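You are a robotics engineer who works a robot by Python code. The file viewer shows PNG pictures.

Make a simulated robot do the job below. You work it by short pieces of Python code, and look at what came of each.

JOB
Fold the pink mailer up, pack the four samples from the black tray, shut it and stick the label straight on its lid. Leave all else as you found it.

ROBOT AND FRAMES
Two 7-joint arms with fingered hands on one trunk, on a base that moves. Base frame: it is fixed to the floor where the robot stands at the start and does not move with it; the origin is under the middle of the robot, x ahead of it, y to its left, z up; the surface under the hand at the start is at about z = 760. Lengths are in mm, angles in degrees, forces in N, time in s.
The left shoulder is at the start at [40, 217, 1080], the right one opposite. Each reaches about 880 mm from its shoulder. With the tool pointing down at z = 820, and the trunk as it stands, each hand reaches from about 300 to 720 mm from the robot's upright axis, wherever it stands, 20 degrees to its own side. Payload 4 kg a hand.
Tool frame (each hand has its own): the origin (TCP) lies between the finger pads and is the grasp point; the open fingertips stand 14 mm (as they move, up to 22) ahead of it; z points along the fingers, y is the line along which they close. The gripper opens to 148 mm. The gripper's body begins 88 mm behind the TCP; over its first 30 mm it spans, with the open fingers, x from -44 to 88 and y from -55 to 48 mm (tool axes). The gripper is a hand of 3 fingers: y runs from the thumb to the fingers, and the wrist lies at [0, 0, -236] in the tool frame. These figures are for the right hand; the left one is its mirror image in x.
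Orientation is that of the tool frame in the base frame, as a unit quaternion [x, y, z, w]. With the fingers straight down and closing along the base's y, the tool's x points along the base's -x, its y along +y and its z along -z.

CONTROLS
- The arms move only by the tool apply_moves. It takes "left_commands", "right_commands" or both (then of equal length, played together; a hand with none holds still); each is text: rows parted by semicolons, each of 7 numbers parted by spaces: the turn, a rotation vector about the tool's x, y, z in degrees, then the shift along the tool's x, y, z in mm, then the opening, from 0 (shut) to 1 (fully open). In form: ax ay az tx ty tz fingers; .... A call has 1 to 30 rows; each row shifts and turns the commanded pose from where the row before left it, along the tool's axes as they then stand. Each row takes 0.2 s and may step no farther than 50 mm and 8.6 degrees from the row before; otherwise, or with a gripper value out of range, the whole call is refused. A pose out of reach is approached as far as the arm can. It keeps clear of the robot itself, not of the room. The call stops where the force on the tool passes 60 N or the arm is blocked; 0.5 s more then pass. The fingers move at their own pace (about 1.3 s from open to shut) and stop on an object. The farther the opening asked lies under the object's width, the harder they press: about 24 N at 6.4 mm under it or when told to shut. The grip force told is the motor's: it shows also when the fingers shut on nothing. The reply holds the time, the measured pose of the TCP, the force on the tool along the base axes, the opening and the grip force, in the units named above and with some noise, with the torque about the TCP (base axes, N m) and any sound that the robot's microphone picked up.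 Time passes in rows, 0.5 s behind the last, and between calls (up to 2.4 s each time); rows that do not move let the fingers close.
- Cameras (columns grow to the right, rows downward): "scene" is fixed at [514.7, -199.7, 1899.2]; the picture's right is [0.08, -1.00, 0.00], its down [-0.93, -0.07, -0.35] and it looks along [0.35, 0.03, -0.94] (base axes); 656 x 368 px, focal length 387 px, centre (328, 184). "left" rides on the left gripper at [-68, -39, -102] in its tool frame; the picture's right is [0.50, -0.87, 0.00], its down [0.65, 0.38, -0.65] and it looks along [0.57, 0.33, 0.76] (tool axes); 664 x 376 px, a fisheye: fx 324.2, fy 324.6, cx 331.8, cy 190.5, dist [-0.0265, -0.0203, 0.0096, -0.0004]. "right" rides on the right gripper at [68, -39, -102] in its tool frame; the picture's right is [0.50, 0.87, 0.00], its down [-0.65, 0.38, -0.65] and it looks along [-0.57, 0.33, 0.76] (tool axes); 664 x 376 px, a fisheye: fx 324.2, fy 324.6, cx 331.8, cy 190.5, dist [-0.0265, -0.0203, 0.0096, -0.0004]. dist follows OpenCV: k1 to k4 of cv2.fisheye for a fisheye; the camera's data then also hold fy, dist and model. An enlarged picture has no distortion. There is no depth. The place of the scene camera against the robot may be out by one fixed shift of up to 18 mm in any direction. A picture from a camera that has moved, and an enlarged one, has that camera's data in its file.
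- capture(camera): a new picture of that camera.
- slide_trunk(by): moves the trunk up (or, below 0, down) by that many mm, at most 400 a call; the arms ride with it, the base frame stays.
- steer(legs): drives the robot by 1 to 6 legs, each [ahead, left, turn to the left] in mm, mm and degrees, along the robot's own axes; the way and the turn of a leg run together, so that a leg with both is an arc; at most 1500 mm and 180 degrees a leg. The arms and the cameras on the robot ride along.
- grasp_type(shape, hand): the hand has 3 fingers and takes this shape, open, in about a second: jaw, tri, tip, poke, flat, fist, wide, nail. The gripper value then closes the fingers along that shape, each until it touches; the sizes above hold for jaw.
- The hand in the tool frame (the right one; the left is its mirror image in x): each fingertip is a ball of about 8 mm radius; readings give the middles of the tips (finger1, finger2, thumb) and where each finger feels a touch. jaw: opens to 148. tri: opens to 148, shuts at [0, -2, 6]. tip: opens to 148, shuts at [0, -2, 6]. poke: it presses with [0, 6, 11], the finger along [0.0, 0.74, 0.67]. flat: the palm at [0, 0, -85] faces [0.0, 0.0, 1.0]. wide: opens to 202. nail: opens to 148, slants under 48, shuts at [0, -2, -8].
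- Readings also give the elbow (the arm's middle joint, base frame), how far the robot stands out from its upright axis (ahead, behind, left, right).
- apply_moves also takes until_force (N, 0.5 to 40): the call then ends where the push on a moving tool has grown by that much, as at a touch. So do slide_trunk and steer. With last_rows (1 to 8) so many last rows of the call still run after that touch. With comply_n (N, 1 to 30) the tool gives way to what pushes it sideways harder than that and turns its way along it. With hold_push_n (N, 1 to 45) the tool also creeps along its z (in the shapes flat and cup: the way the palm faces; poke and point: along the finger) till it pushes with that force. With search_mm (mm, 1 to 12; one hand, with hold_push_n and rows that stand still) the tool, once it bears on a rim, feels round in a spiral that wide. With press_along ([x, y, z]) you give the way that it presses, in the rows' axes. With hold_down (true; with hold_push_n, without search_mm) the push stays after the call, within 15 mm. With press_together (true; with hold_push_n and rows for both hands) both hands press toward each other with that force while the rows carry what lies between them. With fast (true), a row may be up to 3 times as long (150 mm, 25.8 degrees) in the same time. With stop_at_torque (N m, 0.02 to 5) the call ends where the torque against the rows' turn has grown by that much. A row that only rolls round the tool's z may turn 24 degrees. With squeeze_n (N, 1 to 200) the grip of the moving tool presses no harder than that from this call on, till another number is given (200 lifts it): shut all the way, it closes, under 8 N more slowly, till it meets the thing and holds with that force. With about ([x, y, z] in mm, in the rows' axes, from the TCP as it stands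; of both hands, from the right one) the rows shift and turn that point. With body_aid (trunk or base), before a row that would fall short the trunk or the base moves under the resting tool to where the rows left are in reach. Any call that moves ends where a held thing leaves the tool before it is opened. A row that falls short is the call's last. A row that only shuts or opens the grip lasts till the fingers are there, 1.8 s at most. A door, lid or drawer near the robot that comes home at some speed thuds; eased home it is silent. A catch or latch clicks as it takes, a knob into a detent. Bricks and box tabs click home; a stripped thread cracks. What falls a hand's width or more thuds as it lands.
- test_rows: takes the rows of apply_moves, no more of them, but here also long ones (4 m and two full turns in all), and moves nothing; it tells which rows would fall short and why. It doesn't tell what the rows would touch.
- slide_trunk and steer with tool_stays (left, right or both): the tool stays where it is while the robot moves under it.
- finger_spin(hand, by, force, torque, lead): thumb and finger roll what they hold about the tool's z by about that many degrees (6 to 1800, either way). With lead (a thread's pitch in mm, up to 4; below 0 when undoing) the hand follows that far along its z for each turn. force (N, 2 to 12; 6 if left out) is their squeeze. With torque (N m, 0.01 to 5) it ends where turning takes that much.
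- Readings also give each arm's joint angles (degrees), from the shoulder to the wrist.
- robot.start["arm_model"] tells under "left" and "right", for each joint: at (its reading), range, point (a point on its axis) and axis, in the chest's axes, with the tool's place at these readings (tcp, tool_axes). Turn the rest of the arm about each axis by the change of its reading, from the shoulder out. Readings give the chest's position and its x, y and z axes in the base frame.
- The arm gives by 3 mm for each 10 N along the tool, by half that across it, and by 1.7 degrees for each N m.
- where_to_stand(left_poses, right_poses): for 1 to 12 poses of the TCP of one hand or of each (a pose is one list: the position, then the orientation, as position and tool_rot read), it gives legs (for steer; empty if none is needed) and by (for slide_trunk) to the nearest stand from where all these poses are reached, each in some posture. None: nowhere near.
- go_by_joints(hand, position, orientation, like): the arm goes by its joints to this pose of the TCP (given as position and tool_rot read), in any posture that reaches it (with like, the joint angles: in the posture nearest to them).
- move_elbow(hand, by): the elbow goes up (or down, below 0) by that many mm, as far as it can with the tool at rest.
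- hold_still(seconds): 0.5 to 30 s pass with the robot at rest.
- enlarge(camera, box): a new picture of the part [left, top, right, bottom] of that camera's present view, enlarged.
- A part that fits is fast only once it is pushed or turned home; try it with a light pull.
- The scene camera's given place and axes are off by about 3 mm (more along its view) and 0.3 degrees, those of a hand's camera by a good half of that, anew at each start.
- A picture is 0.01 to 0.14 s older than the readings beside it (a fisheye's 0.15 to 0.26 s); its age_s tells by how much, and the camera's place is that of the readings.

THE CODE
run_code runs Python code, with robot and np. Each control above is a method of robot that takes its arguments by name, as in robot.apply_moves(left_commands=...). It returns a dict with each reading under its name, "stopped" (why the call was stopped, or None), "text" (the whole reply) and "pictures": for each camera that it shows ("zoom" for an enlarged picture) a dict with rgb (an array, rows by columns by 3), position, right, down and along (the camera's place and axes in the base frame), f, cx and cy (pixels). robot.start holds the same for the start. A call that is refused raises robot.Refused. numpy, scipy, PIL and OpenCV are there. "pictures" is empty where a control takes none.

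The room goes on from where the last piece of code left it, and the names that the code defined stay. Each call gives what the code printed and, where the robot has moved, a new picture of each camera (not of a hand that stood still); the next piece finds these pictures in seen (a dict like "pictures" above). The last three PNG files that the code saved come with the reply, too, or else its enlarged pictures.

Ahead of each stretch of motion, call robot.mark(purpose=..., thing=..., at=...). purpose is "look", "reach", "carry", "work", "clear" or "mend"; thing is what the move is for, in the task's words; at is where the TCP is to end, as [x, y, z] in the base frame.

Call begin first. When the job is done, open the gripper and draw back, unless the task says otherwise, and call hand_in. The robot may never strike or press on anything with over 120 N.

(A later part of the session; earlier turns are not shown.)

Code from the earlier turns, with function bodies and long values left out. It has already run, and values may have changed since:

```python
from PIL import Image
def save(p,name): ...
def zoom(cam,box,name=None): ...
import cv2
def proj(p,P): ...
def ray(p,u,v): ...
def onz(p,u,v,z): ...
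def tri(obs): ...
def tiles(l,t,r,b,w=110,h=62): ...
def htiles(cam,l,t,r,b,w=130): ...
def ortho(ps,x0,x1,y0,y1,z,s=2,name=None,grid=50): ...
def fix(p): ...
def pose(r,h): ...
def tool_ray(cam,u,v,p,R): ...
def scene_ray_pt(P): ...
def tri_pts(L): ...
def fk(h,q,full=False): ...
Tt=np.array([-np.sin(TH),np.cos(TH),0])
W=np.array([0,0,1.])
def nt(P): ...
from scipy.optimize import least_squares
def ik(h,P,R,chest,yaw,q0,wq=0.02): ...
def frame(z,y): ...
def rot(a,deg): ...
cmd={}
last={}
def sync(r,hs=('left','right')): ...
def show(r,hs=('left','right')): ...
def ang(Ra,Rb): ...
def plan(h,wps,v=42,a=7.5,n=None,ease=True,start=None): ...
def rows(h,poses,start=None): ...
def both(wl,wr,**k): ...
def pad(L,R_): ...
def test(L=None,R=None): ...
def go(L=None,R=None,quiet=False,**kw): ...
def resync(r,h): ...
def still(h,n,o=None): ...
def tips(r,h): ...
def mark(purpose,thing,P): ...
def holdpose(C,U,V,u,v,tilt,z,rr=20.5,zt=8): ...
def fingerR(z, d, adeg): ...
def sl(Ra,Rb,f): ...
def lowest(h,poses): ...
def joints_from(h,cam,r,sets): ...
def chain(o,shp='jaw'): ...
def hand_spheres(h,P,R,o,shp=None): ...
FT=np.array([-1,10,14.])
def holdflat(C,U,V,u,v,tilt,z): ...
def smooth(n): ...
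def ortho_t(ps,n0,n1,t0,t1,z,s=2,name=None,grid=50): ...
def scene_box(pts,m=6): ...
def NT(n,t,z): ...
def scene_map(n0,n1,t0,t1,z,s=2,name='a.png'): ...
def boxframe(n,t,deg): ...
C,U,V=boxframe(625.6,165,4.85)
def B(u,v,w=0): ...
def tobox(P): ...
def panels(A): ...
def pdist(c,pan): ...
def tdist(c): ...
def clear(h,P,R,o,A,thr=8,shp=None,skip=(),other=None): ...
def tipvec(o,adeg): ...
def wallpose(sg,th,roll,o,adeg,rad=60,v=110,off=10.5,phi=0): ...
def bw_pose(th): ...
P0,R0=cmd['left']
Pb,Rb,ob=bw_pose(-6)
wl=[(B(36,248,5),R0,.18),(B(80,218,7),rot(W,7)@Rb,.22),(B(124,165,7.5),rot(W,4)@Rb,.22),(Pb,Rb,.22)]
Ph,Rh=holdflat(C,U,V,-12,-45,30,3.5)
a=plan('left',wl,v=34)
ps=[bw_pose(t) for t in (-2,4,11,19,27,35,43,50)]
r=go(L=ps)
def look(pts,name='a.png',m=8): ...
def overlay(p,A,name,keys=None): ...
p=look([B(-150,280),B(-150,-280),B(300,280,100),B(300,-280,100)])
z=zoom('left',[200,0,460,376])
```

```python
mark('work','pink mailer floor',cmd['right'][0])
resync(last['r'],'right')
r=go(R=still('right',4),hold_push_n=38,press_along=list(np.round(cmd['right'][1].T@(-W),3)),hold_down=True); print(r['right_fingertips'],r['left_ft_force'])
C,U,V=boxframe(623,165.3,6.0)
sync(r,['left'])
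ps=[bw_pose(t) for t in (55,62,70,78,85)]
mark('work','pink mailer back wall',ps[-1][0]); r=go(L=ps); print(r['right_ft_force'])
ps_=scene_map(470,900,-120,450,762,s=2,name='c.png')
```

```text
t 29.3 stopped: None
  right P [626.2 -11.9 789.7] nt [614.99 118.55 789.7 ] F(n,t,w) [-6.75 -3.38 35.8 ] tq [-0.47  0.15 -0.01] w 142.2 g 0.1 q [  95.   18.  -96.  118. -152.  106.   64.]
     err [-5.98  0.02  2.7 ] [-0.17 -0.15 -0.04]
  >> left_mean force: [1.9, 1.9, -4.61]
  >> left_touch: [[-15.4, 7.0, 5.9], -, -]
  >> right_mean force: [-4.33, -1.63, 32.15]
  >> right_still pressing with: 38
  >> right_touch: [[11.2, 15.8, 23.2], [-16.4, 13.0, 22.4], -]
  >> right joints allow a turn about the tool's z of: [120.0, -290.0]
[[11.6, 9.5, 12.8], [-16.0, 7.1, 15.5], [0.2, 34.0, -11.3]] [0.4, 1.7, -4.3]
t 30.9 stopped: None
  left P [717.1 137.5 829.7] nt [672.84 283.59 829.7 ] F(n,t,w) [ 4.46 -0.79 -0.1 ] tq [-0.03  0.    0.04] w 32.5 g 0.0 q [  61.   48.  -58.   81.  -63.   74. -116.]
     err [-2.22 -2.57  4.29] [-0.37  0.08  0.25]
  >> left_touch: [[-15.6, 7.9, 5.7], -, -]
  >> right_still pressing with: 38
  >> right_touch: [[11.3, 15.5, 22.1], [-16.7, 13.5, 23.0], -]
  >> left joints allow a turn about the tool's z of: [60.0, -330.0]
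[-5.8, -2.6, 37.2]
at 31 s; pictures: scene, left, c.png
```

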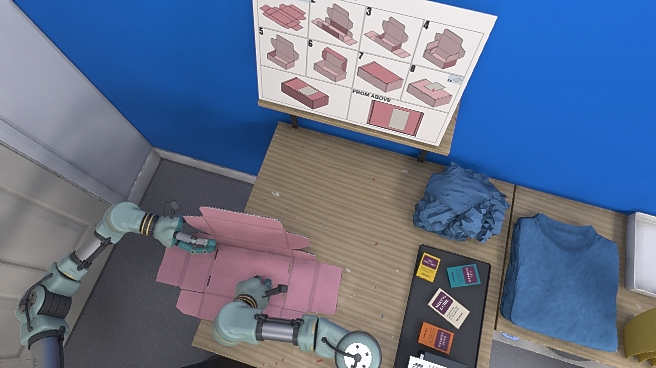

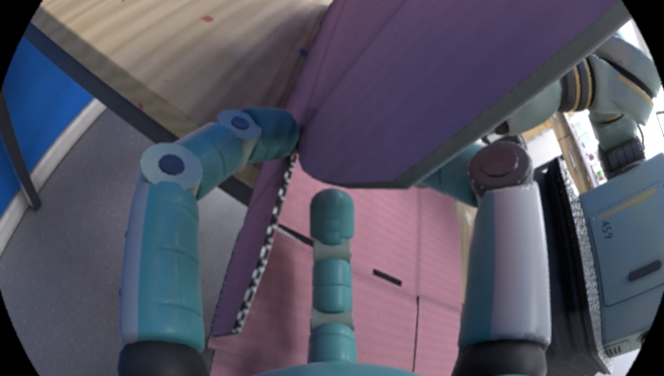

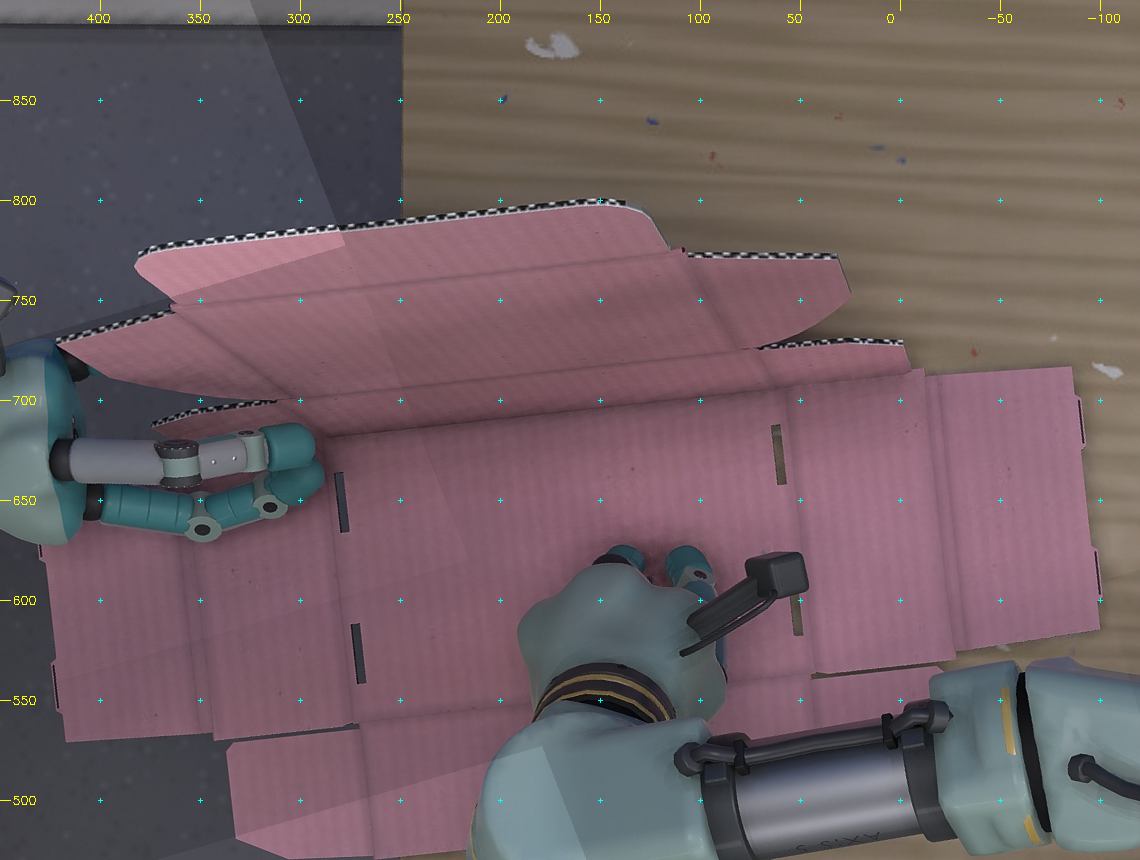

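```python
resync(r,'left'); print(tobox(tips(r,'left')[0]),tobox(cmd['left'][0]-bw_pose(85)[0]+B(0,0)))
Pr,Rr=pose(r,'right')
for th in (112,116,120): print(th,clear('right',Pr,Rr,1,dict(bw=th),skip=('tip30','tip150','f30.3','f150.3')))
ps=[bw_pose(t) for t in (92,99,106,112,117)]
mark('work','pink mailer back wall',ps[-1][0]); r=go(L=ps); print(r['right_ft_force'],tobox(tips(r,'left')[0]))
p=look([B(-150,280),B(-150,-280),B(150,280,200),B(150,-280,200)]); overlay(p,dict(bw=117),'a.png')
```

```text
[ 84.69 106.73  64.4 ] [-2.59 -2.44  4.35]
112 []
116 []
120 ['lid:cam 5', 'rF:cam 1']
t 32.6 stopped: None
  left P [687.1 143.6 813.8] nt [642.23 283.32 813.8 ] F(n,t,w) [ 1.12 -1.4   2.7 ] tq [ 0.04 -0.03 -0.04] w 32.6 g 0.0 q [  52.   56.  -53.  101.  -70.   53. -124.]
     err [1.   0.62 1.49] [ 0.14  0.   -0.13]
  >> left_touch: [[-14.9, 8.9, 5.1], -, -]
  >> right_still pressing with: 38
  >> right_touch: [[11.0, 15.4, 21.4], -, -]
  >> left joints allow a turn about the tool's z of: [50.0, -360.0]
[-3.7, -1.4, 38.7] [ 54.46 110.87  59.13]
at 33 s; pictures: scene, right, left, a.png
```

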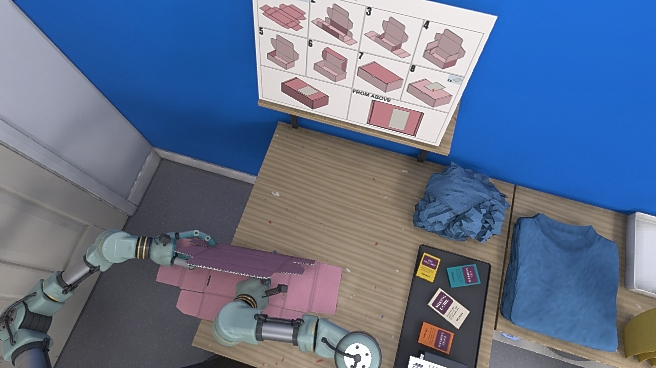

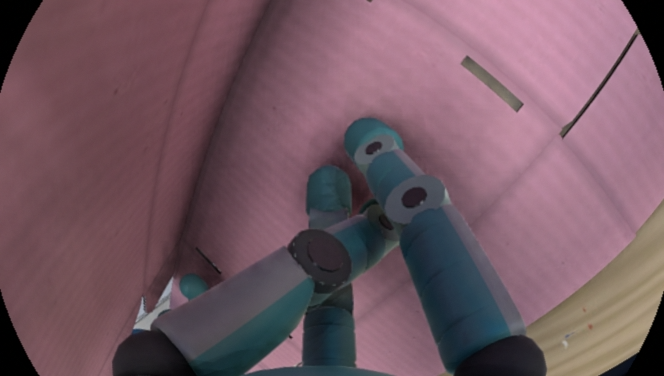

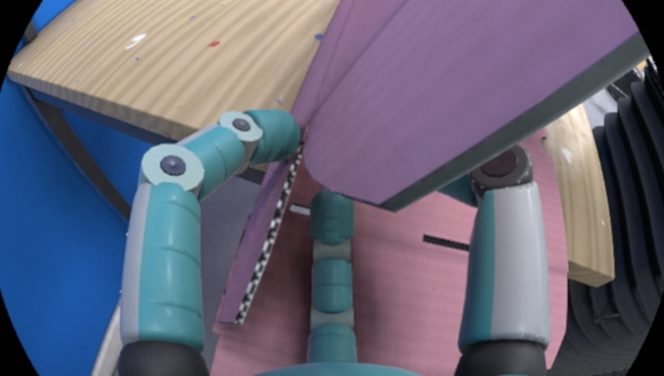

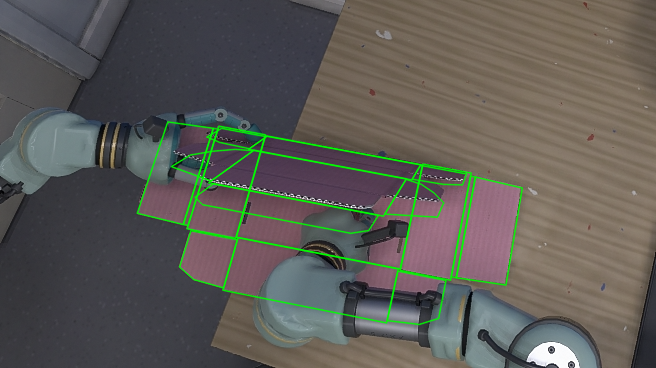

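```python
def ppt(A,k,a,b): o,e1,e2,_=panels(A)[k]; return o+a*e1+b*e2
def fit(obs,A,free):
    # obs: (picture, (u,v), panel, (a,b)) or with two panel points = on that line
    def f(x):
        Ax={**A,**dict(zip(free,x))}; res=[]
        for o in obs:
            p,uv,k=o[:3]; q=proj(p,ppt(Ax,k,*o[3]))
            if len(o)==4: res+=list(q-uv)
            else:
                q2=proj(p,ppt(Ax,k,*o[4])); e=(q2-q)/np.linalg.norm(q2-q); d=np.array(uv)-q; res.append(e[0]*d[1]-e[1]*d[0])
        return res
    s=least_squares(f,[A.get(k,0) for k in free]); print(dict(zip(free,s.x.round(1))),'res',s.fun.round(1)); return {**A,**dict(zip(free,s.x))}
p=fix(zoom('scene',[165,225,335,300])); save(p,'a.png'); overlay(p,dict(bw=112),'b.png',keys=('floor','blE','brE','lF','rF','tuck','ro','lo'))
```

```text
at 33 s; pictures: a.png, b.png
```

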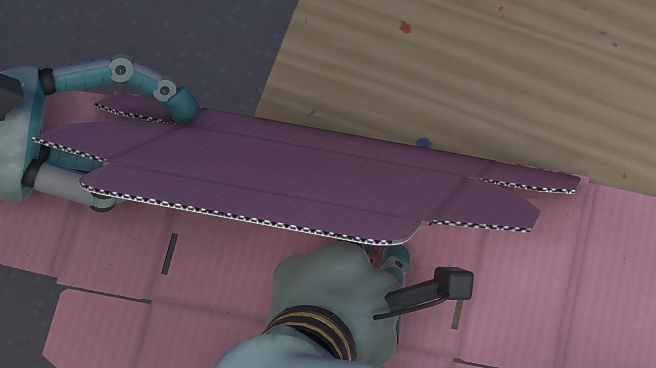

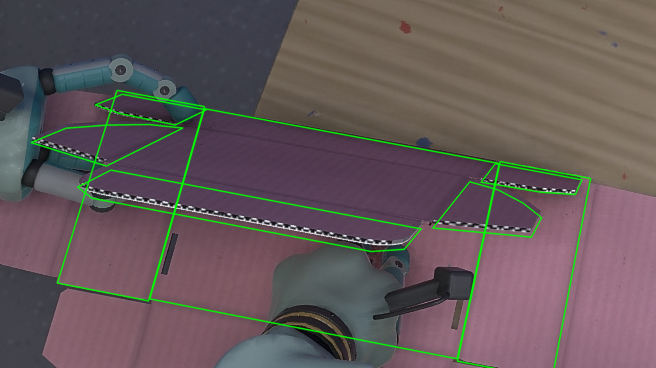

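```python
ps=[bw_pose(t) for t in (112,105,98,92)]
mark('work','pink mailer back wall',ps[-1][0]); r=go(L=ps+[ps[-1]]*0); print(tobox(tips(r,'left')[0]))
p=fix(zoom('scene',[165,195,335,290])); save(p,'a.png'); overlay(p,dict(bw=88),'b.png',keys=('floor','blE','brE','lF','rF','tuck','ro','lo'))
```

```text
t 34.0 stopped: None
  left P [714.3 142.1 820. ] nt [669.15 287.51 820.  ] F(n,t,w) [ 1.77 -0.14  0.  ] tq [ 0.01 -0.04  0.01] w 32.5 g 0.0 q [  60.   50.  -57.   84.  -66.   72. -118.]
     err [ 2.74  1.37 -4.25] [ 0.14  0.08 -0.09]
  >> left_touch: [[-14.4, 9.3, 4.3], -, -]
  >> right_still pressing with: 38
  >> right_touch: [[11.7, 18.5, 22.8], -, -]
  >> left joints allow a turn about the tool's z of: [50.0, -340.0]
[ 82.71 112.37  55.37]
at 34 s; pictures: scene, left, a.png, b.png
```

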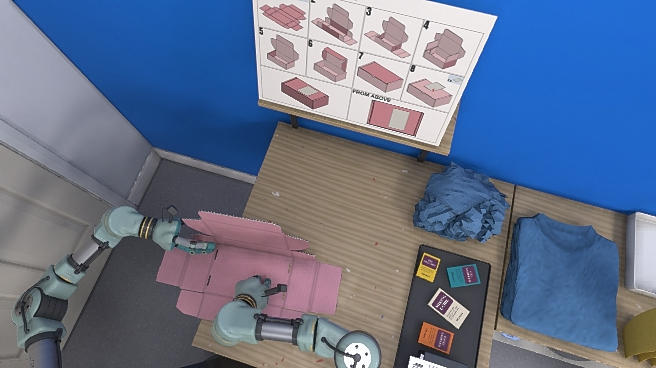

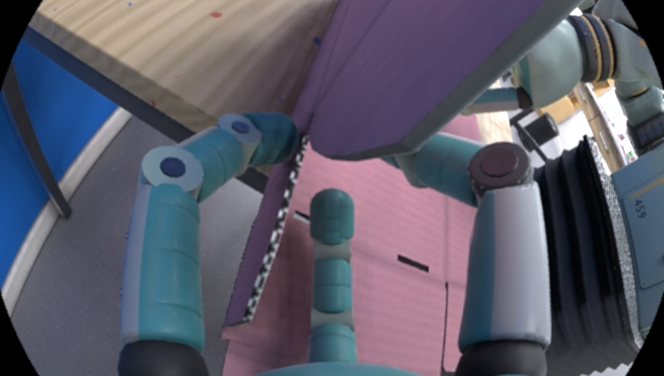

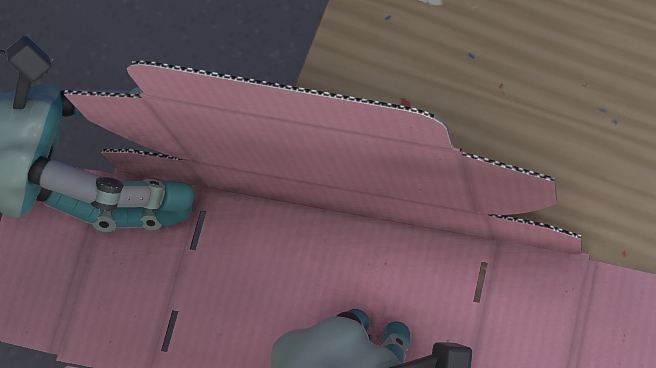

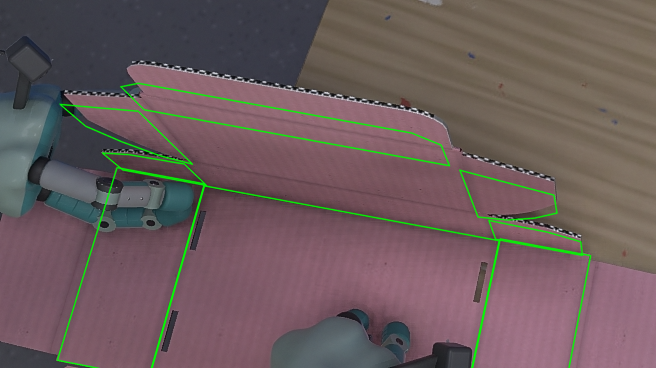

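```python
r=robot.hold_still(seconds=1.0); show(r); print(r['chest position'])
A=fit([(p,(290,88),'tuck',(64,-80),(64,80)),(p,(535,224),'brE',(0,67),(43,64))],dict(bw=85),['bw','lid'])
```

```text
t 35.1 stopped: None
  left P [714.6 142.6 820. ] nt [669.34 288.06 820.  ] F(n,t,w) [ 1.27  0.78 -1.1 ] tq [ 0.02 -0.01  0.04] w 32.1 g 0.0 q [  60.   50.  -57.   84.  -66.   72. -118.]
     err [ 3.04  1.87 -4.25] [ 0.14  0.08 -0.09]
  right P [630.5 -10.9 791.8] nt [618.99 120.43 791.8 ] F(n,t,w) [-2.33 -0.09 39.4 ] tq [-0.54  0.13  0.03] w 0.0 g 0.2 q [  96.   18.  -96.  118. -152.  106.   64.]
     err [ 0.59  1.05 11.89] [ 0.04 -0.26  0.1 ]
  >> left_mean force: [1.8, -0.01, -0.35]
  >> left_touch: [[-14.7, 9.0, 6.1], -, -]
  >> right_mean force: [-2.72, -0.3, 39.66]
  >> right_still pressing with: 38
  >> right_touch: [[12.8, 18.5, 23.1], -, -]
[143.4, 102.6, 991.2]
{'bw': np.float64(84.7), 'lid': np.float64(0.6)} res [-0.  0.]
at 35 s; pictures: scene
```

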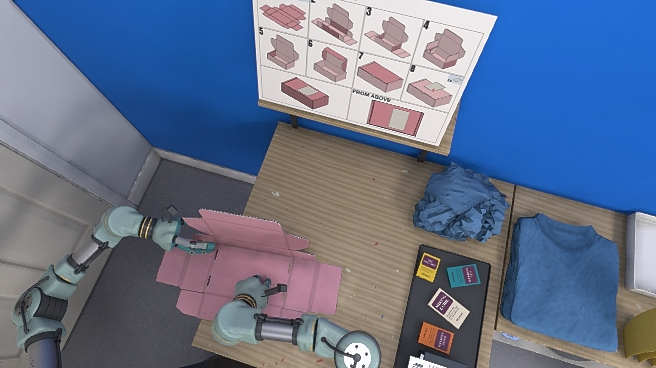

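```python
ps=[bw_pose(t) for t in (86,79,73)]
mark('work','pink mailer back wall',ps[-1][0]); r=go(L=ps+[ps[-1]]*3); print(tobox(tips(r,'left')[0]))
p=fix(zoom('scene',[165,175,335,280])); save(p,'a.png'); overlay(p,dict(bw=68),'b.png',keys=('floor','blE','brE','lF','rF','tuck','ro','lo'))
```

```text
t 37.8 stopped: None
  left P [734.5 142.4 820.2] nt [688.84 292.   820.2 ] F(n,t,w) [ 1.36  1.31 -0.2 ] tq [0.   0.   0.03] w 32.1 g 0.2 q [  62.   44.  -59.   70.  -62.   84. -115.]
     err [ 1.83  3.49 -4.99] [0.28 0.18 0.01]
  >> left_mean force: [1.08, -0.02, -0.38]
  >> left_touch: [[-14.6, 8.5, 5.7], -, -]
  >> right_mean force: [-2.41, -5.76, 37.15]
  >> right_still pressing with: 38
  >> right_touch: [[7.5, 15.4, 20.8], [-14.0, 11.7, 23.2], -]
  >> left joints allow a turn about the tool's z of: [60.0, -330.0]
[101.12 113.35  49.4 ]
at 38 s; pictures: scene, right, left, a.png, b.png
```

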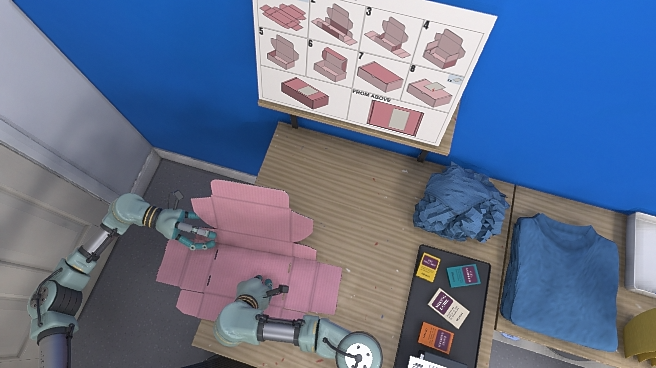

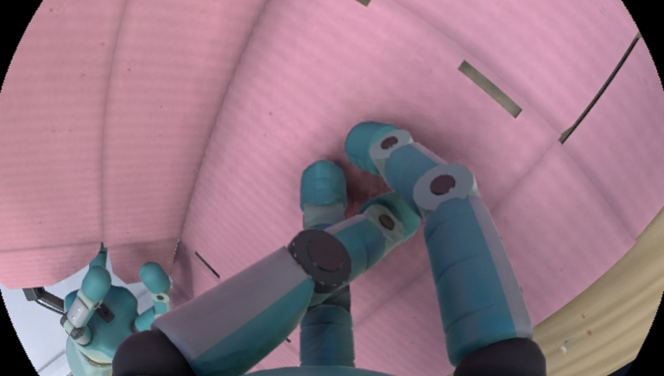

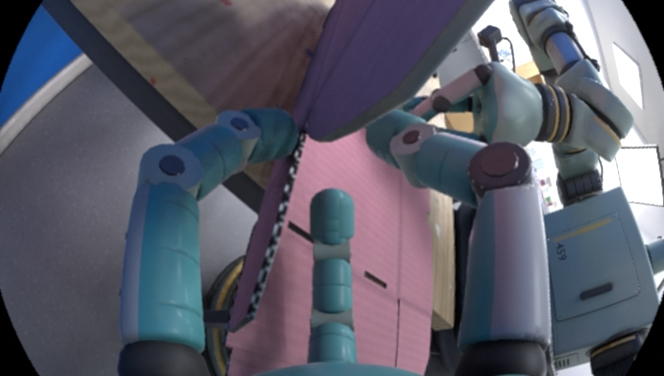

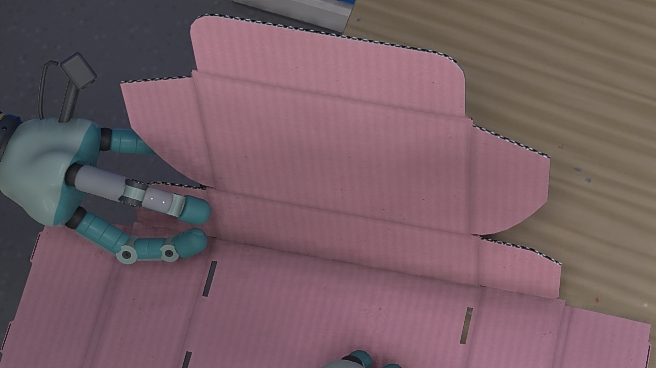

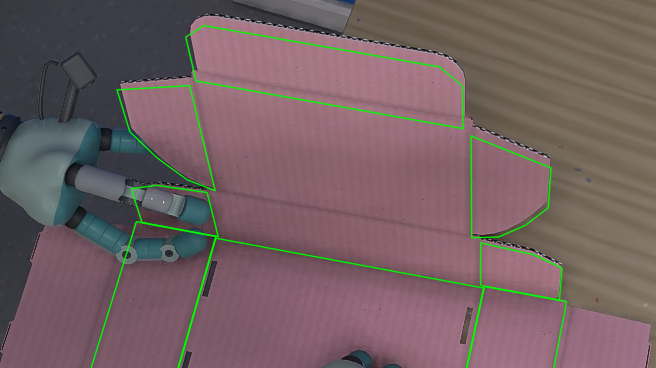

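```python
for s in (2,8,2):
    r=robot.hold_still(seconds=s); print(r['clock'],r['left_mean force'],r.get('left_touch'))
print([k for k in r.keys()])
```

```text
39.8 [1.29, -0.35, -0.29] [[-15.2, 7.8, 5.2], None, None]
47.8 [1.22, -0.38, -0.12] [[-15.0, 7.9, 5.2], None, None]
49.8 [0.7, -0.47, -0.45] [[-14.9, 7.7, 6.5], None, None]
['stopped', 'text', 'clock', 'left_position', 'left_tool_rot', 'left_ft_force', 'left_mean force', 'left_torque', 'left_width', 'left_grip_force', 'left_shape', 'left_fingertips', 'left_touch', 'left_joint angles', 'left_elbow', 'right_position', 'right_tool_rot', 'right_ft_force', 'right_mean force', 'right_still pressing with', 'right_torque', 'right_width', 'right_grip_force', 'right_shape', 'right_fingertips', 'right_touch', 'right_joint angles', 'right_elbow', 'trunk travel left (down, up)', 'robot x, y, heading', 'stands out', 'chest position', 'chest axes', 'pictures']
at 50 s; pictures: scene
```

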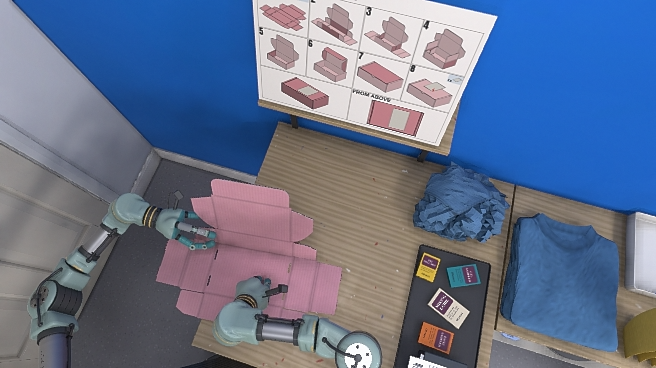

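```python
ps=[wallpose(1,t,t*.95,o,150,phi=22*np.clip((t-20)/85,0,1)) for t,o in ((67,.25),(60,.29),(53,.33),(47,.35))]
mark('clear','pink mailer back wall',ps[-1][0]); r=go(L=ps+[ps[-1]]*2); print(tobox(tips(r,'left')[0]))
p=fix(zoom('scene',[165,155,345,275])); save(p,'a.png'); overlay(p,dict(bw=50),'b.png',keys=('floor','blE','brE','lF','rF','tuck','ro','lo'))
```

```text
t 51.6 stopped: None
  left P [754.8 139.1 818.5] nt [709.39 292.99 818.5 ] F(n,t,w) [-0.87 -0.7  -0.4 ] tq [-0.02 -0.02  0.  ] w 51.4 g 0.0 q [  62.   39.  -60.   57.  -56.   91. -103.]
     err [ 2.21  1.96 -3.86] [ 0.32  0.01 -0.04]
  >> left_mean force: [0.24, 0.1, -0.1]
  >> right_mean force: [-1.89, -1.2, 38.75]
  >> right_still pressing with: 38
  >> right_touch: [[11.3, 17.2, 21.8], [-18.4, 15.0, 24.0], -]
  >> left joints allow a turn about the tool's z of: [70.0, -310.0]
[123.22 111.35  32.57]
at 52 s; pictures: scene, left, a.png, b.png
```

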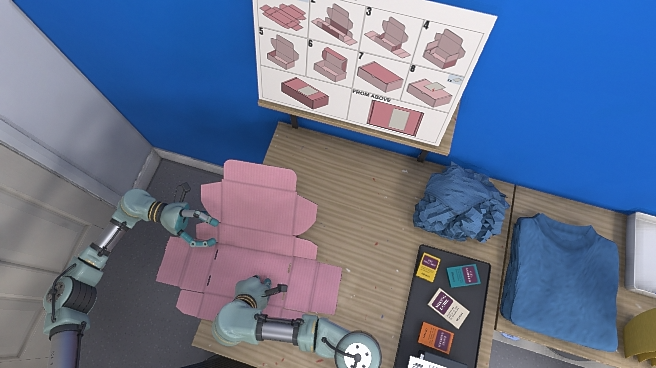

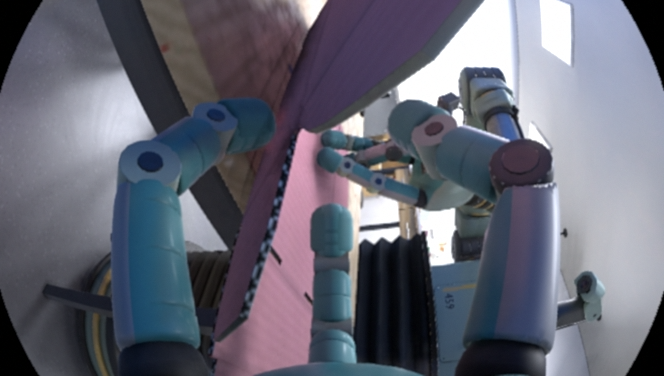

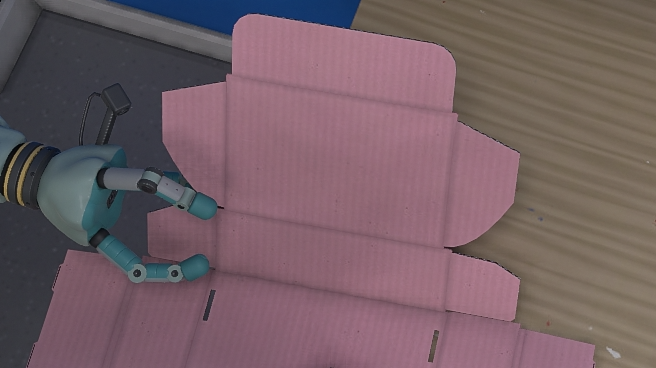

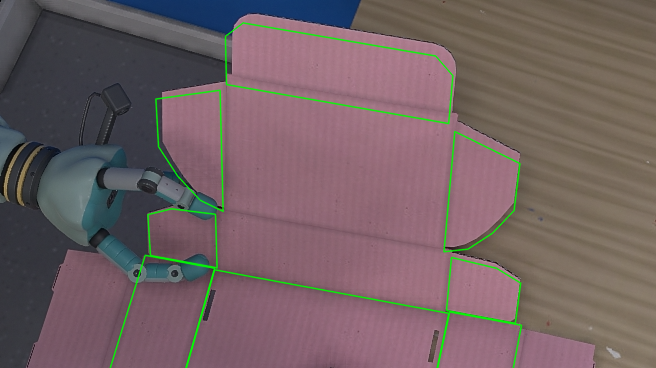

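```python
A=fit([(p,(345,28),'tuck',(64,-80),(64,80)),(p,(475,257),'brE',(0,67),(43,64))],dict(bw=46),['bw'])
def holdside(u,v,tilt,z,sv=-1,h='right'):
    R=rot(U,-sv*tilt)@frame(-W,sv*V)
    return B(u,v,1+10.5+z)-R@FT,R
Ps,Rs=holdside(-22,-168,40,2)
print('wrist',tobox(Ps-236*Rs[:,2]))
for th in (120,140,150,160,165): print(th,clear('right',Ps,Rs,1,dict(bw=th),skip=('tip30','tip150','f30.3','f150.3','tip270','f270.3')))
for rad in (130,150,170,190):
  for lag in (0,15,30):
    for o in (.22,):
        P,R,_=wallpose(1,160,160-lag,o,150,rad=rad,v=108,off=9)
        print(rad,lag,clear('left',P,R,o,dict(bw=160),thr=14,skip=('tip150','f150.3')))
```

```text
{'bw': np.float64(45.0)} res [-0.6 -1.9]
wrist [ -21.   -321.04  211.44]
120 []
140 []
150 []
160 []
165 []
130 0 ['floor:f30.3 -5', 'flE:f270.1 9', 'lF:f150.2 12', 'lo:f30.2 -10', 'ls:f30.1 -10', 'li:palm -13']
130 15 ['floor:f30.3 -6', 'lid:tip270 12', 'lF:f150.2 11', 'lo:f30.3 -10', 'ls:f30.1 -9', 'li:palm -13', 'table:tip30 13']
130 30 ['floor:f30.3 -5', 'fw:f30.3 4', 'flE:f30.2 5', 'lid:tip270 3', 'lF:f270.2 1', 'lo:f30.2 -11', 'ls:f30.1 -10', 'li:f30.1 -12', 'table:tip30 14']
150 0 ['floor:f30.3 1', 'fw:f30.3 12', 'lF:f150.2 12', 'lo:f30.1 -12', 'ls:f30.1 -7', 'li:palm -7']
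150 15 ['floor:f30.3 -1', 'fw:f30.3 3', 'flE:f30.2 1', 'lid:tip270 12', 'lF:f150.2 11', 'lo:f30.1 -11', 'ls:f30.1 -10', 'li:f30.1 -7']
150 30 ['floor:f30.2 2', 'fw:f30.3 2', 'flE:f30.1 -12', 'lid:tip270 3', 'lF:f270.3 1', 'lo:f30.1 -9', 'ls:f30.1 -3', 'li:f30.1 -1']
170 0 ['floor:f30.2 6', 'fw:f30.2 8', 'flE:f30.1 2', 'lF:f150.2 12', 'lo:f30.1 -10', 'ls:f30.1 -0', 'li:f30.1 1']
170 15 ['floor:f30.2 7', 'fw:f30.2 6', 'flE:f30.1 -12', 'lid:tip270 12', 'lF:f150.2 11', 'lo:f30.1 -9', 'ls:f30.1 2', 'li:f30.1 4']
170 30 ['fw:f30.2 7', 'flE:f30.1 -12', 'lid:tip270 3', 'lF:tip270 3', 'tuck:tip270 6', 'lo:f30.1 8']
190 0 ['fw:f30.2 13', 'flE:f30.1 -3', 'lF:f150.2 12', 'lo:f30.1 -3', 'ls:f30.1 10', 'li:f30.1 13']
190 15 ['fw:f30.2 11', 'flE:f30.1 -8', 'lid:tip270 14', 'lF:f150.2 11', 'tuck:tip270 13', 'lo:f30.1 9']
190 30 ['fw:f30.2 12', 'flE:f30.1 -8', 'lid:tip270 11', 'lF:f150.2 10', 'tuck:tip270 5']
at 52 s; pictures: none, as the robot has not moved
```

```python
def lidpose(th,rad,o=.22,lag=0,pitch=0,phi=0,v=108,off=9):
    ax=-V; Rw=rot(ax,th); d=Rw@U
    tip=B(72,v)+rad*d-off*(Rw@W)
    R=rot(d,-pitch)@rot(Rw@W,-phi)@rot(ax,th-lag)@fingerR(-V,-W,150)
    return tip-R@tipvec(o,150),R,o
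for rad in (170,185,198):
  for lag in (-10,0,12):
    for pitch in (15,22):
        P,R,o=lidpose(160,rad,lag=lag,pitch=pitch)
        print(rad,lag,pitch,round(R[2,2],2),clear('left',P,R,o,dict(bw=160),thr=10,skip=('tip150','f150.3')))
```

```text
170 -10 15 -0.24 ['lF:f30.1 9', 'lo:f30.1 8']
170 -10 22 -0.35 ['lF:f30.2 3']
170 0 15 -0.24 ['lo:f30.1 3']
170 0 22 -0.35 ['lF:f30.1 10', 'lo:f30.1 10']
170 12 15 -0.24 ['flE:f30.1 2', 'lo:f30.1 -1', 'ls:f30.1 7']
170 12 22 -0.35 ['flE:f30.1 9', 'lo:f30.1 6']
185 -10 15 -0.24 ['lF:f30.1 6']
185 -10 22 -0.35 ['lF:f30.1 0']
185 0 15 -0.24 ['flE:f30.1 9', 'lo:f30.1 8']
185 0 22 -0.35 ['lF:f30.1 9']
185 12 15 -0.24 ['flE:f30.1 4', 'lo:f30.1 6']
185 12 22 -0.35 []
198 -10 15 -0.24 ['lF:f30.1 6']
198 -10 22 -0.35 ['lF:f30.1 0']
198 0 15 -0.24 []
198 0 22 -0.35 ['lF:f30.1 9']
198 12 15 -0.24 ['flE:f30.1 8']
198 12 22 -0.35 []
at 52 s; pictures: none, as the robot has not moved
```

```python
rr=last['r']; sync(rr,['left']); resync(rr,'right')
Pr,Rr=pose(rr,'right')
ths=[48,54,61,68,75,82,89,96,103,110,117,124,131,138,144,150,155,159,161]
def lp(th):
    f=np.clip((th-48)/(112-48),0,1); rad=60+128*(f*f*(3-2*f))
    return lidpose(th,rad,o=float(np.interp(th,[48,70],[.35,.22])),lag=np.interp(th,[48,160],[2,7]),pitch=np.interp(th,[95,160],[0,20]),phi=np.interp(th,[48,100],[7,0]))
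stroke=[lp(t) for t in ths]
for t,q in zip(ths,stroke): print(t,tobox(q[0]),clear('left',*q,dict(bw=t),thr=6,skip=('tip150','f150.3')))
stroke2=plan('left',stroke,v=40,a=7.5,ease=False); test(stroke2)
Ps,Rs=holdside(-22,-168,40,3)
wr=[(Pr+14*W,Rr,1),(0.5*(Pr+Ps)+30*W,sl(Rr,Rs,.5),1),(Ps+8*W,sl(Rr,Rs,.97),1),(Ps,Rs,1)]
b=plan('right',wr); test(None,b); print(lowest('right',b))
```

```text
48 [ 94.93 113.81  62.65] []
54 [ 92.23 113.83  65.7 ] []
61 [ 91.83 113.86  75.35] []
68 [ 91.29 113.89  90.79] []
75 [ 85.96 113.91 111.  ] []
82 [ 75.25 113.93 132.57] []
89 [ 59.43 113.96 152.31] []
96 [ 39.15 114.11 167.29] []
103 [ 16.29 115.03 174.96] []
110 [ -6.62 115.93 173.21] []
117 [-27.08 116.81 162.93] []
124 [-45.97 117.68 149.95] []
131 [-63.15 118.53 134.81] []
138 [-78.39 119.37 117.74] []
144 [-89.74 120.07 101.76] []
150 [-99.38 120.76  84.71] []
155 [-106.04  121.33   69.81] []
159 [-110.44  121.77   57.53] []
161 [-112.33  121.88   51.21] []
test 16 every row is in reach
left fingertips at the last pose, as now bent (base frame): [[557.0, 146.0, 840.0], [564.0, 164.0, 784.0], [512.0, 167.0, 809.0]]
test 14 every row is in reach
right fingertips at the last pose, as now bent (base frame): [[611.0, -137.0, 765.0], [583.0, -131.0, 767.0], [597.0, -169.0, 770.0]]
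[(780, 'tip30', 105), (786, 'tip30', 102), (790, 'tip30', 95), (793, 'tip30', 85), (795, 'tip30', 73), (796, 'tip30', 61), (797, 'tip30', 51), (796, 'tip30', 41), (795, 'tip30', 29), (792, 'tip30', 17), (789, 'tip30', 6), (783, 'tip30', -1), (777, 'tip30', -3), (768, 'tip30', -2)]
at 52 s; pictures: scene
```

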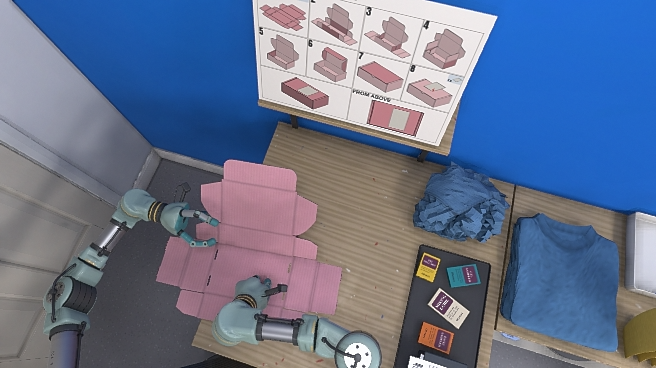

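```python
def press(h,Nw,n=4,**k):
    R=cmd[h][1]; a=dict(L=still(h,n)) if h=='left' else dict(R=still(h,n))
    return go(**a,hold_push_n=Nw,press_along=list(np.round(R.T@(-W),3)),hold_down=True,**k)
wr=[(Pr+14*W,Rr,1),(0.5*(Pr+Ps)+30*W,sl(Rr,Rs,.5),1),(Ps+5*W,Rs,1)]
mark('mend','pink mailer side flap',Ps)
r=go(R=plan('right',wr)); sync(r,['right']); print([tobox(x) for x in tips(r,'right')])
```

```text
t 55.0 stopped: None
  right P [ 601.  -137.5  790.6] nt [616.45  -9.54 790.6 ] F(n,t,w) [ 0.16 -0.27  2.9 ] tq [ 0.05 -0.07  0.01] w 142.1 g 0.0 q [ 85.  49. -86.  96. -83.  78. -77.]
     err [-4.17 -3.44 -7.05] [ 0.21  0.81 -0.29]
  >> right_touch: [[12.1, 15.1, 22.7], -, -]
  >> right joints allow a turn about the tool's z of: [250.0, -90.0]
[array([ -12.62, -171.41,   12.8 ]), array([ -40.11, -169.52,   12.98]), array([ -24.94, -206.48,   16.33])]
at 55 s; pictures: scene, right
```

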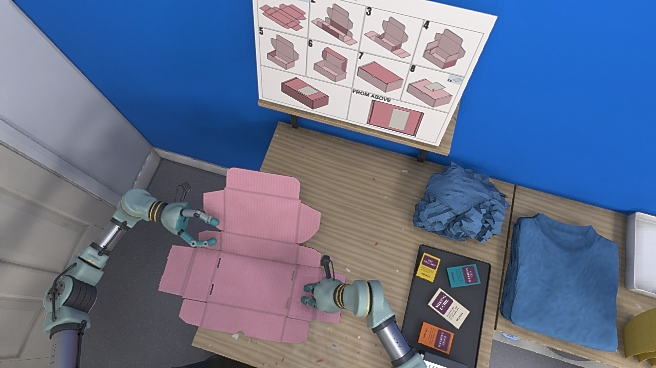

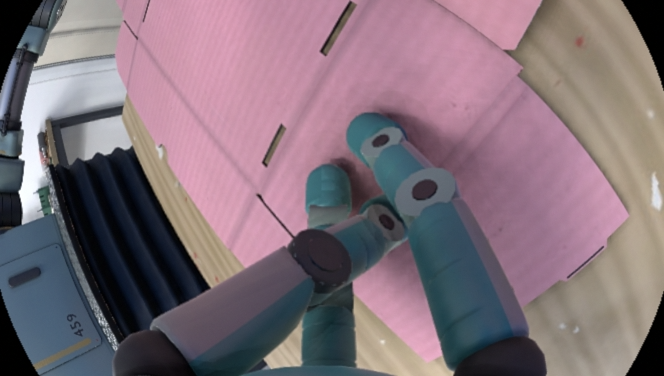

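```python
ps_=scene_map(420,900,-150,450,762,s=2,name='c.png')
l=robot.capture(camera='left')['pictures']['left']; save(l,'b.png')
```

```text
at 55 s; pictures: c.png, b.png
```

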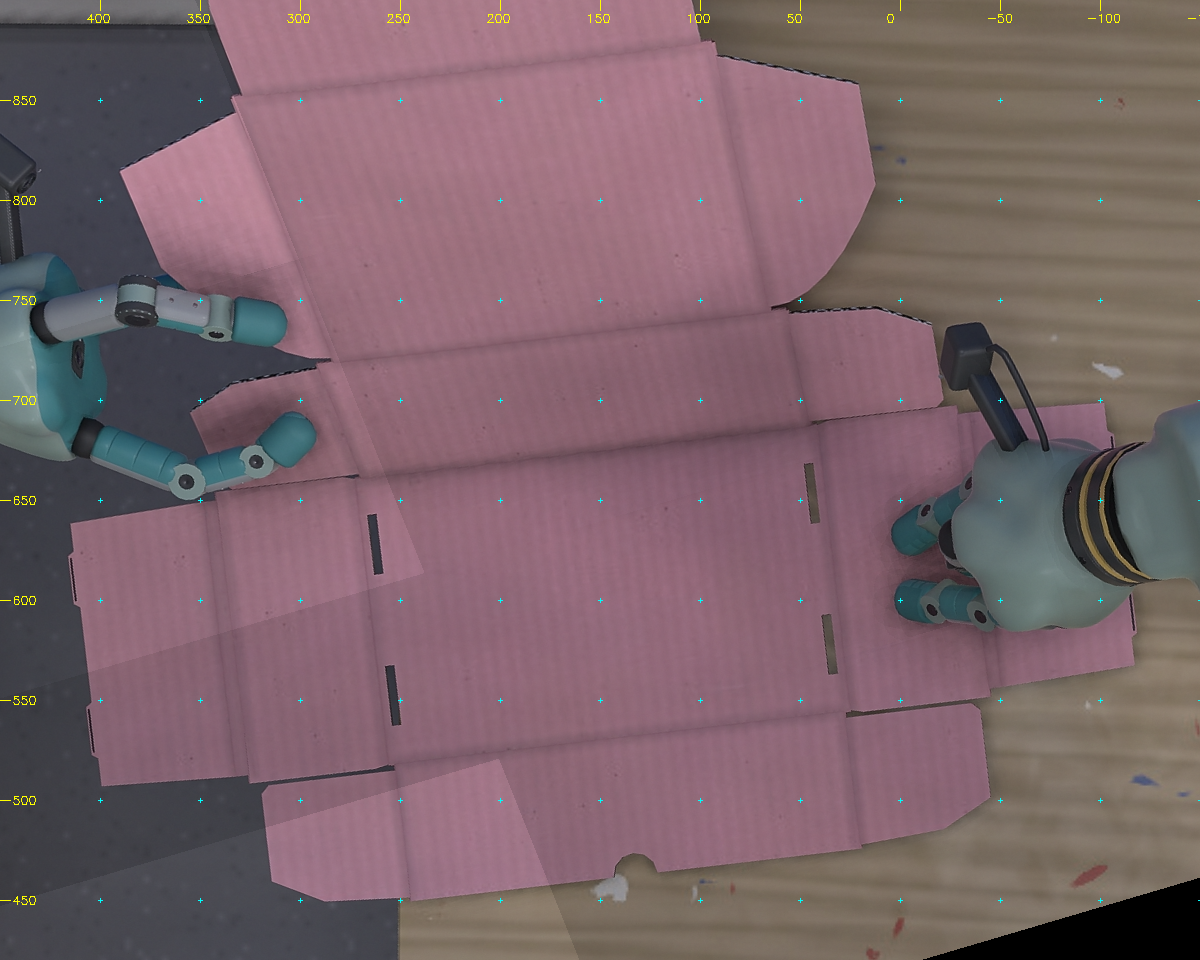

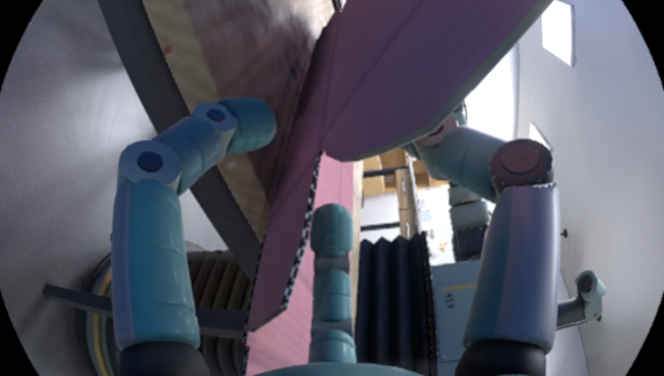

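```python
C,U,V=boxframe(603,148.9,6.75)
Pr,Rr=pose(r,'right'); print([tobox(x) for x in tips(r,'right')], [tobox(x) for x in tips(r,'left')])
for th in (120,140,150,160,165): print(th,clear('right',Pr,Rr,1,dict(bw=th),skip=('tip30','tip150','f30.3','f150.3','tip270','f270.3')))
def lp(th):
    f=np.clip((th-40)/(112-40),0,1); rad=78+110*(f*f*(3-2*f))
    return lidpose(th,rad,o=float(np.interp(th,[42,70],[.35,.22])),lag=np.interp(th,[48,160],[2,7]),pitch=np.interp(th,[95,160],[0,20]),phi=np.interp(th,[48,100],[7,0]),v=100)
ths=[42,48,54,61,68,75,82,89,96,103,110,117,124,131,138,144,150,155,159,161]
stroke=[lp(t) for t in ths]
for t,q in zip(ths,stroke): print(t,tobox(q[0]),clear('left',*q,dict(bw=max(t,45)),thr=6,skip=('tip150','f150.3')))
stroke2=plan('left',stroke,v=34,a=7,ease=True); test(stroke2)
```

```text
[array([   6.93, -157.3 ,   12.8 ]), array([ -20.54, -155.04,   12.98]), array([  -5.86, -192.2 ,   16.33])] [array([147.15, 122.35,  30.67]), array([ 90.57, 127.37,  46.27]), array([131.04, 119.22,  87.11])]
120 []
140 ['brE:f30.2 4']
150 ['brE:f30.2 -2']
160 ['brE:f30.2 0']
165 ['brE:f30.2 4']
42 [114.92 105.81  72.12] []
48 [110.99 105.82  77.4 ] []
54 [108.51 105.84  85.56] []
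61 [105.6  105.86  98.45] []
68 [100.93 105.89 114.15] []
75 [ 91.55 105.91 131.85] []
82 [ 77.56 105.93 149.04] []
89 [ 59.63 105.96 163.51] []
96 [ 38.51 106.11 173.38] []
103 [ 15.8  107.03 177.06] []
110 [ -6.66 107.93 173.32] []
117 [-27.08 108.81 162.93] []
124 [-45.97 109.68 149.95] []
131 [-63.15 110.53 134.81] []
138 [-78.39 111.37 117.74] []
144 [-89.74 112.07 101.76] []
150 [-99.38 112.76  84.71] []
155 [-106.04  113.33   69.81] []
159 [-110.44  113.77   57.53] []
161 [-112.33  113.88   51.21] []
test 19 every row is in reach
left fingertips at the last pose, as now bent (base frame): [[531.0, 126.0, 839.0], [538.0, 144.0, 783.0], [485.0, 147.0, 808.0]]
at 55 s; pictures: scene
```

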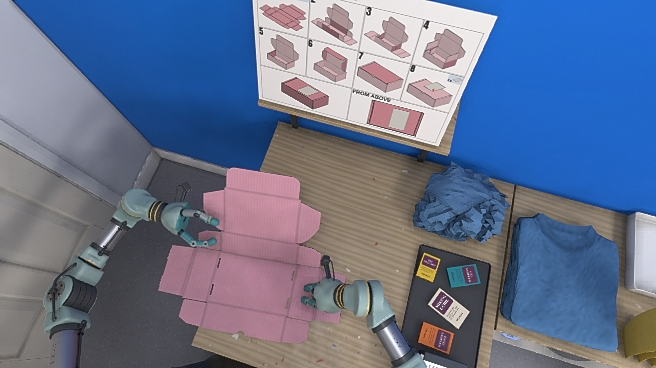

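```python
d=-16*U-6*V
mark('work','pink mailer side flap',Pr+d)
r=go(R=[(Pr+5*W,Rr,1),(Pr+5*W+d*.6,Rr,1),(Pr+1.5*W+d,Rr,1)],quiet=True)
r=press('right',32); print([tobox(x) for x in tips(r,'right')])
sync(r,['left'])
k=ths.index(110)
s1=plan('left',stroke[:k+1],v=34,a=7,ease=False)
mark('work','pink mailer back wall',s1[-1][0]); r=go(L=s1)
p=look([B(-150,280),B(-150,-280),B(150,280,200),B(150,-280,200)]); overlay(p,dict(bw=110),'a.png')
```

```text
t 57.6 stopped: None
  right P [ 583.9 -143.   784.4] nt [600.87 -18.48 784.4 ] F(n,t,w) [ 0.64 -4.46 22.9 ] tq [ 0.04 -0.06  0.01] w 142.3 g 0.1 q [ 83.  52. -85. 100. -83.  76. -76.]
     err [-0.62 -0.99 -7.7 ] [ 0.23 -0.44 -0.16]
  >> left_mean force: [0.08, -0.07, -0.15]
  >> right_mean force: [0.9, -4.39, 17.34]
  >> right_still pressing with: 32
  >> right_touch: [[10.5, 10.5, 18.6], [-13.4, 7.3, 22.4], [2.5, 36.2, -2.7]]
  >> right joints allow a turn about the tool's z of: [250.0, -90.0]
[array([  -8.73, -164.26,   11.72]), array([ -34.8 , -158.01,   12.31]), array([ -22.38, -199.18,    9.97])]
t 60.6 stopped: None
  left P [622.8 130.5 934.2] nt [582.06 257.14 934.2 ] F(n,t,w) [ 1.28 -0.75 -0.3 ] tq [0.   0.   0.04] w 33.6 g 0.0 q [  48.   53.  -38.  106.  -55.   63. -125.]
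     err [-1.23  2.14 -0.12] [-0.24 -0.02  0.04]
  >> left_touch: [[-17.5, 10.5, 6.5], -, -]
  >> right_still pressing with: 32
  >> right_touch: [[9.1, 15.9, 21.7], [-13.4, 15.2, 22.7], -]
  >> left joints allow a turn about the tool's z of: [50.0, -360.0]
at 61 s; pictures: scene, right, left, a.png
```

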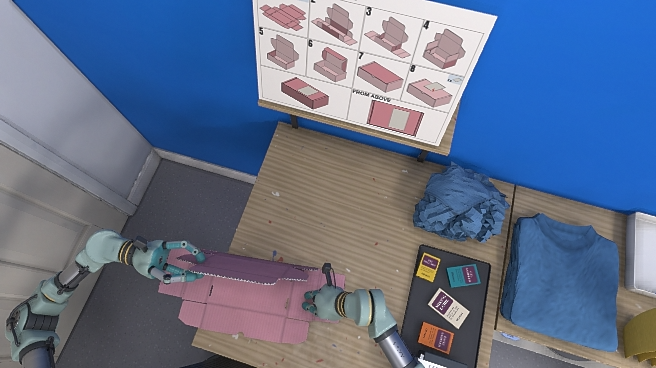

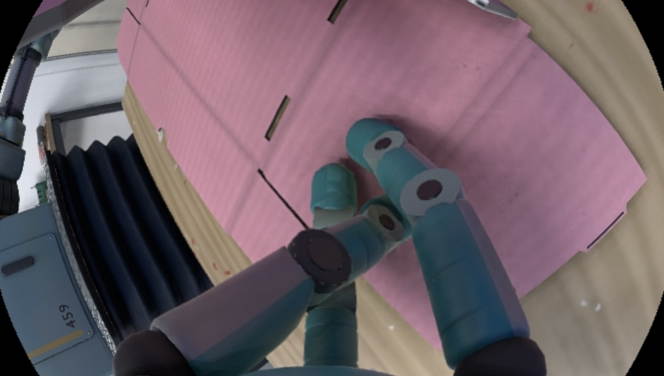

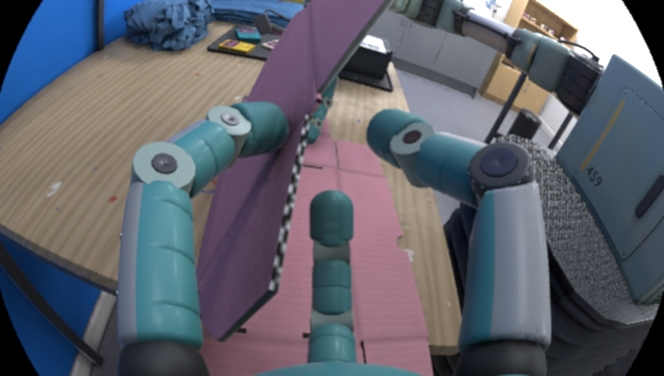

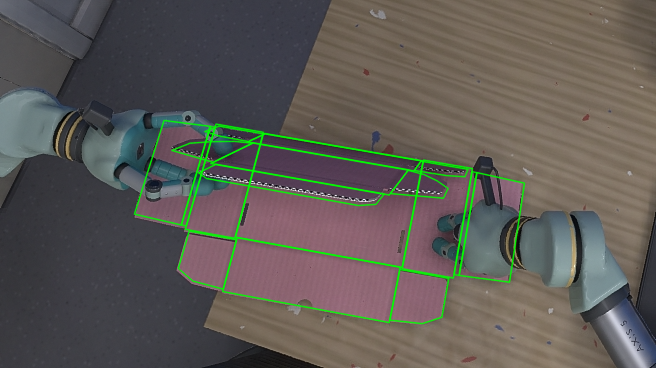

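```python
s2=plan('left',stroke[k+1:],v=30,a=7,ease=False)
mark('work','pink mailer back wall',s2[-1][0]); r=go(L=s2+[s2[-1]]*3)
p=look([B(-220,280),B(-220,-280),B(150,280,100),B(150,-280,100)]); overlay(p,dict(bw=161),'a.png')
```

```text
t 63.1 stopped: None
  left P [517.8 144.2 814. ] nt [476.5  248.71 814.  ] F(n,t,w) [2.53 0.13 2.7 ] tq [ 0.   -0.02  0.  ] w 33.7 g 0.1 q [  33.   62.  -38.  125.  -72.   59. -165.]
     err [-1.54  0.24  1.79] [-0.18  0.28  0.01]
  >> left_mean force: [1.72, -0.19, 1.6]
  >> left_touch: [[-15.0, 11.9, 8.3], -, -]
  >> right_mean force: [-0.04, 0.8, 31.82]
  >> right_still pressing with: 32
  >> right_touch: [[9.1, 16.1, 22.2], [-17.3, 13.4, 24.1], -]
  >> left joints allow a turn about the tool's z of: [10.0, -360.0]
at 63 s; pictures: scene, left, a.png
```

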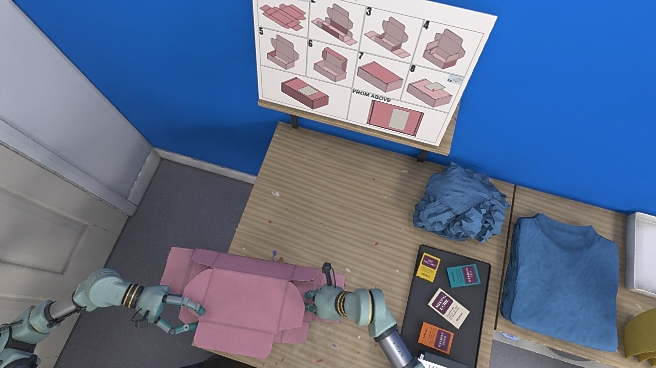

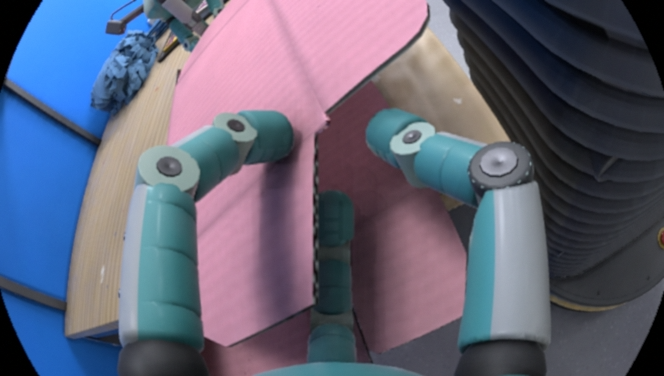

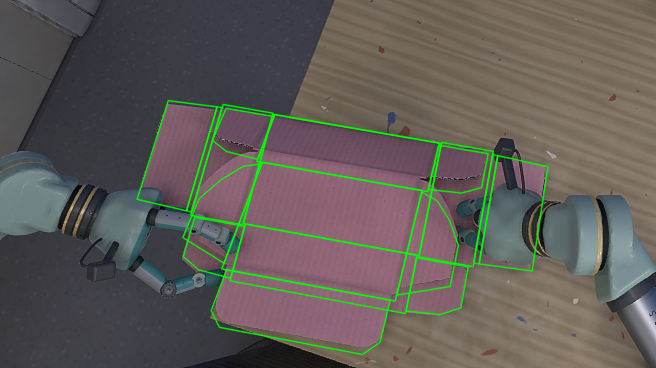

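```python
p=fix(zoom('scene',[160,238,330,345])); save(p,'a.png'); overlay(p,dict(bw=135,lid=38),'b.png',keys=('floor','blE','brE','lF','rF','tuck','lid','bw'))
q=robot.capture(camera='right')['pictures']['right']; overlay(q,dict(bw=135,lid=38),'c.png',keys=('brE','rF','lid','bw'))
```

```text
at 63 s; pictures: a.png, b.png, c.png
```

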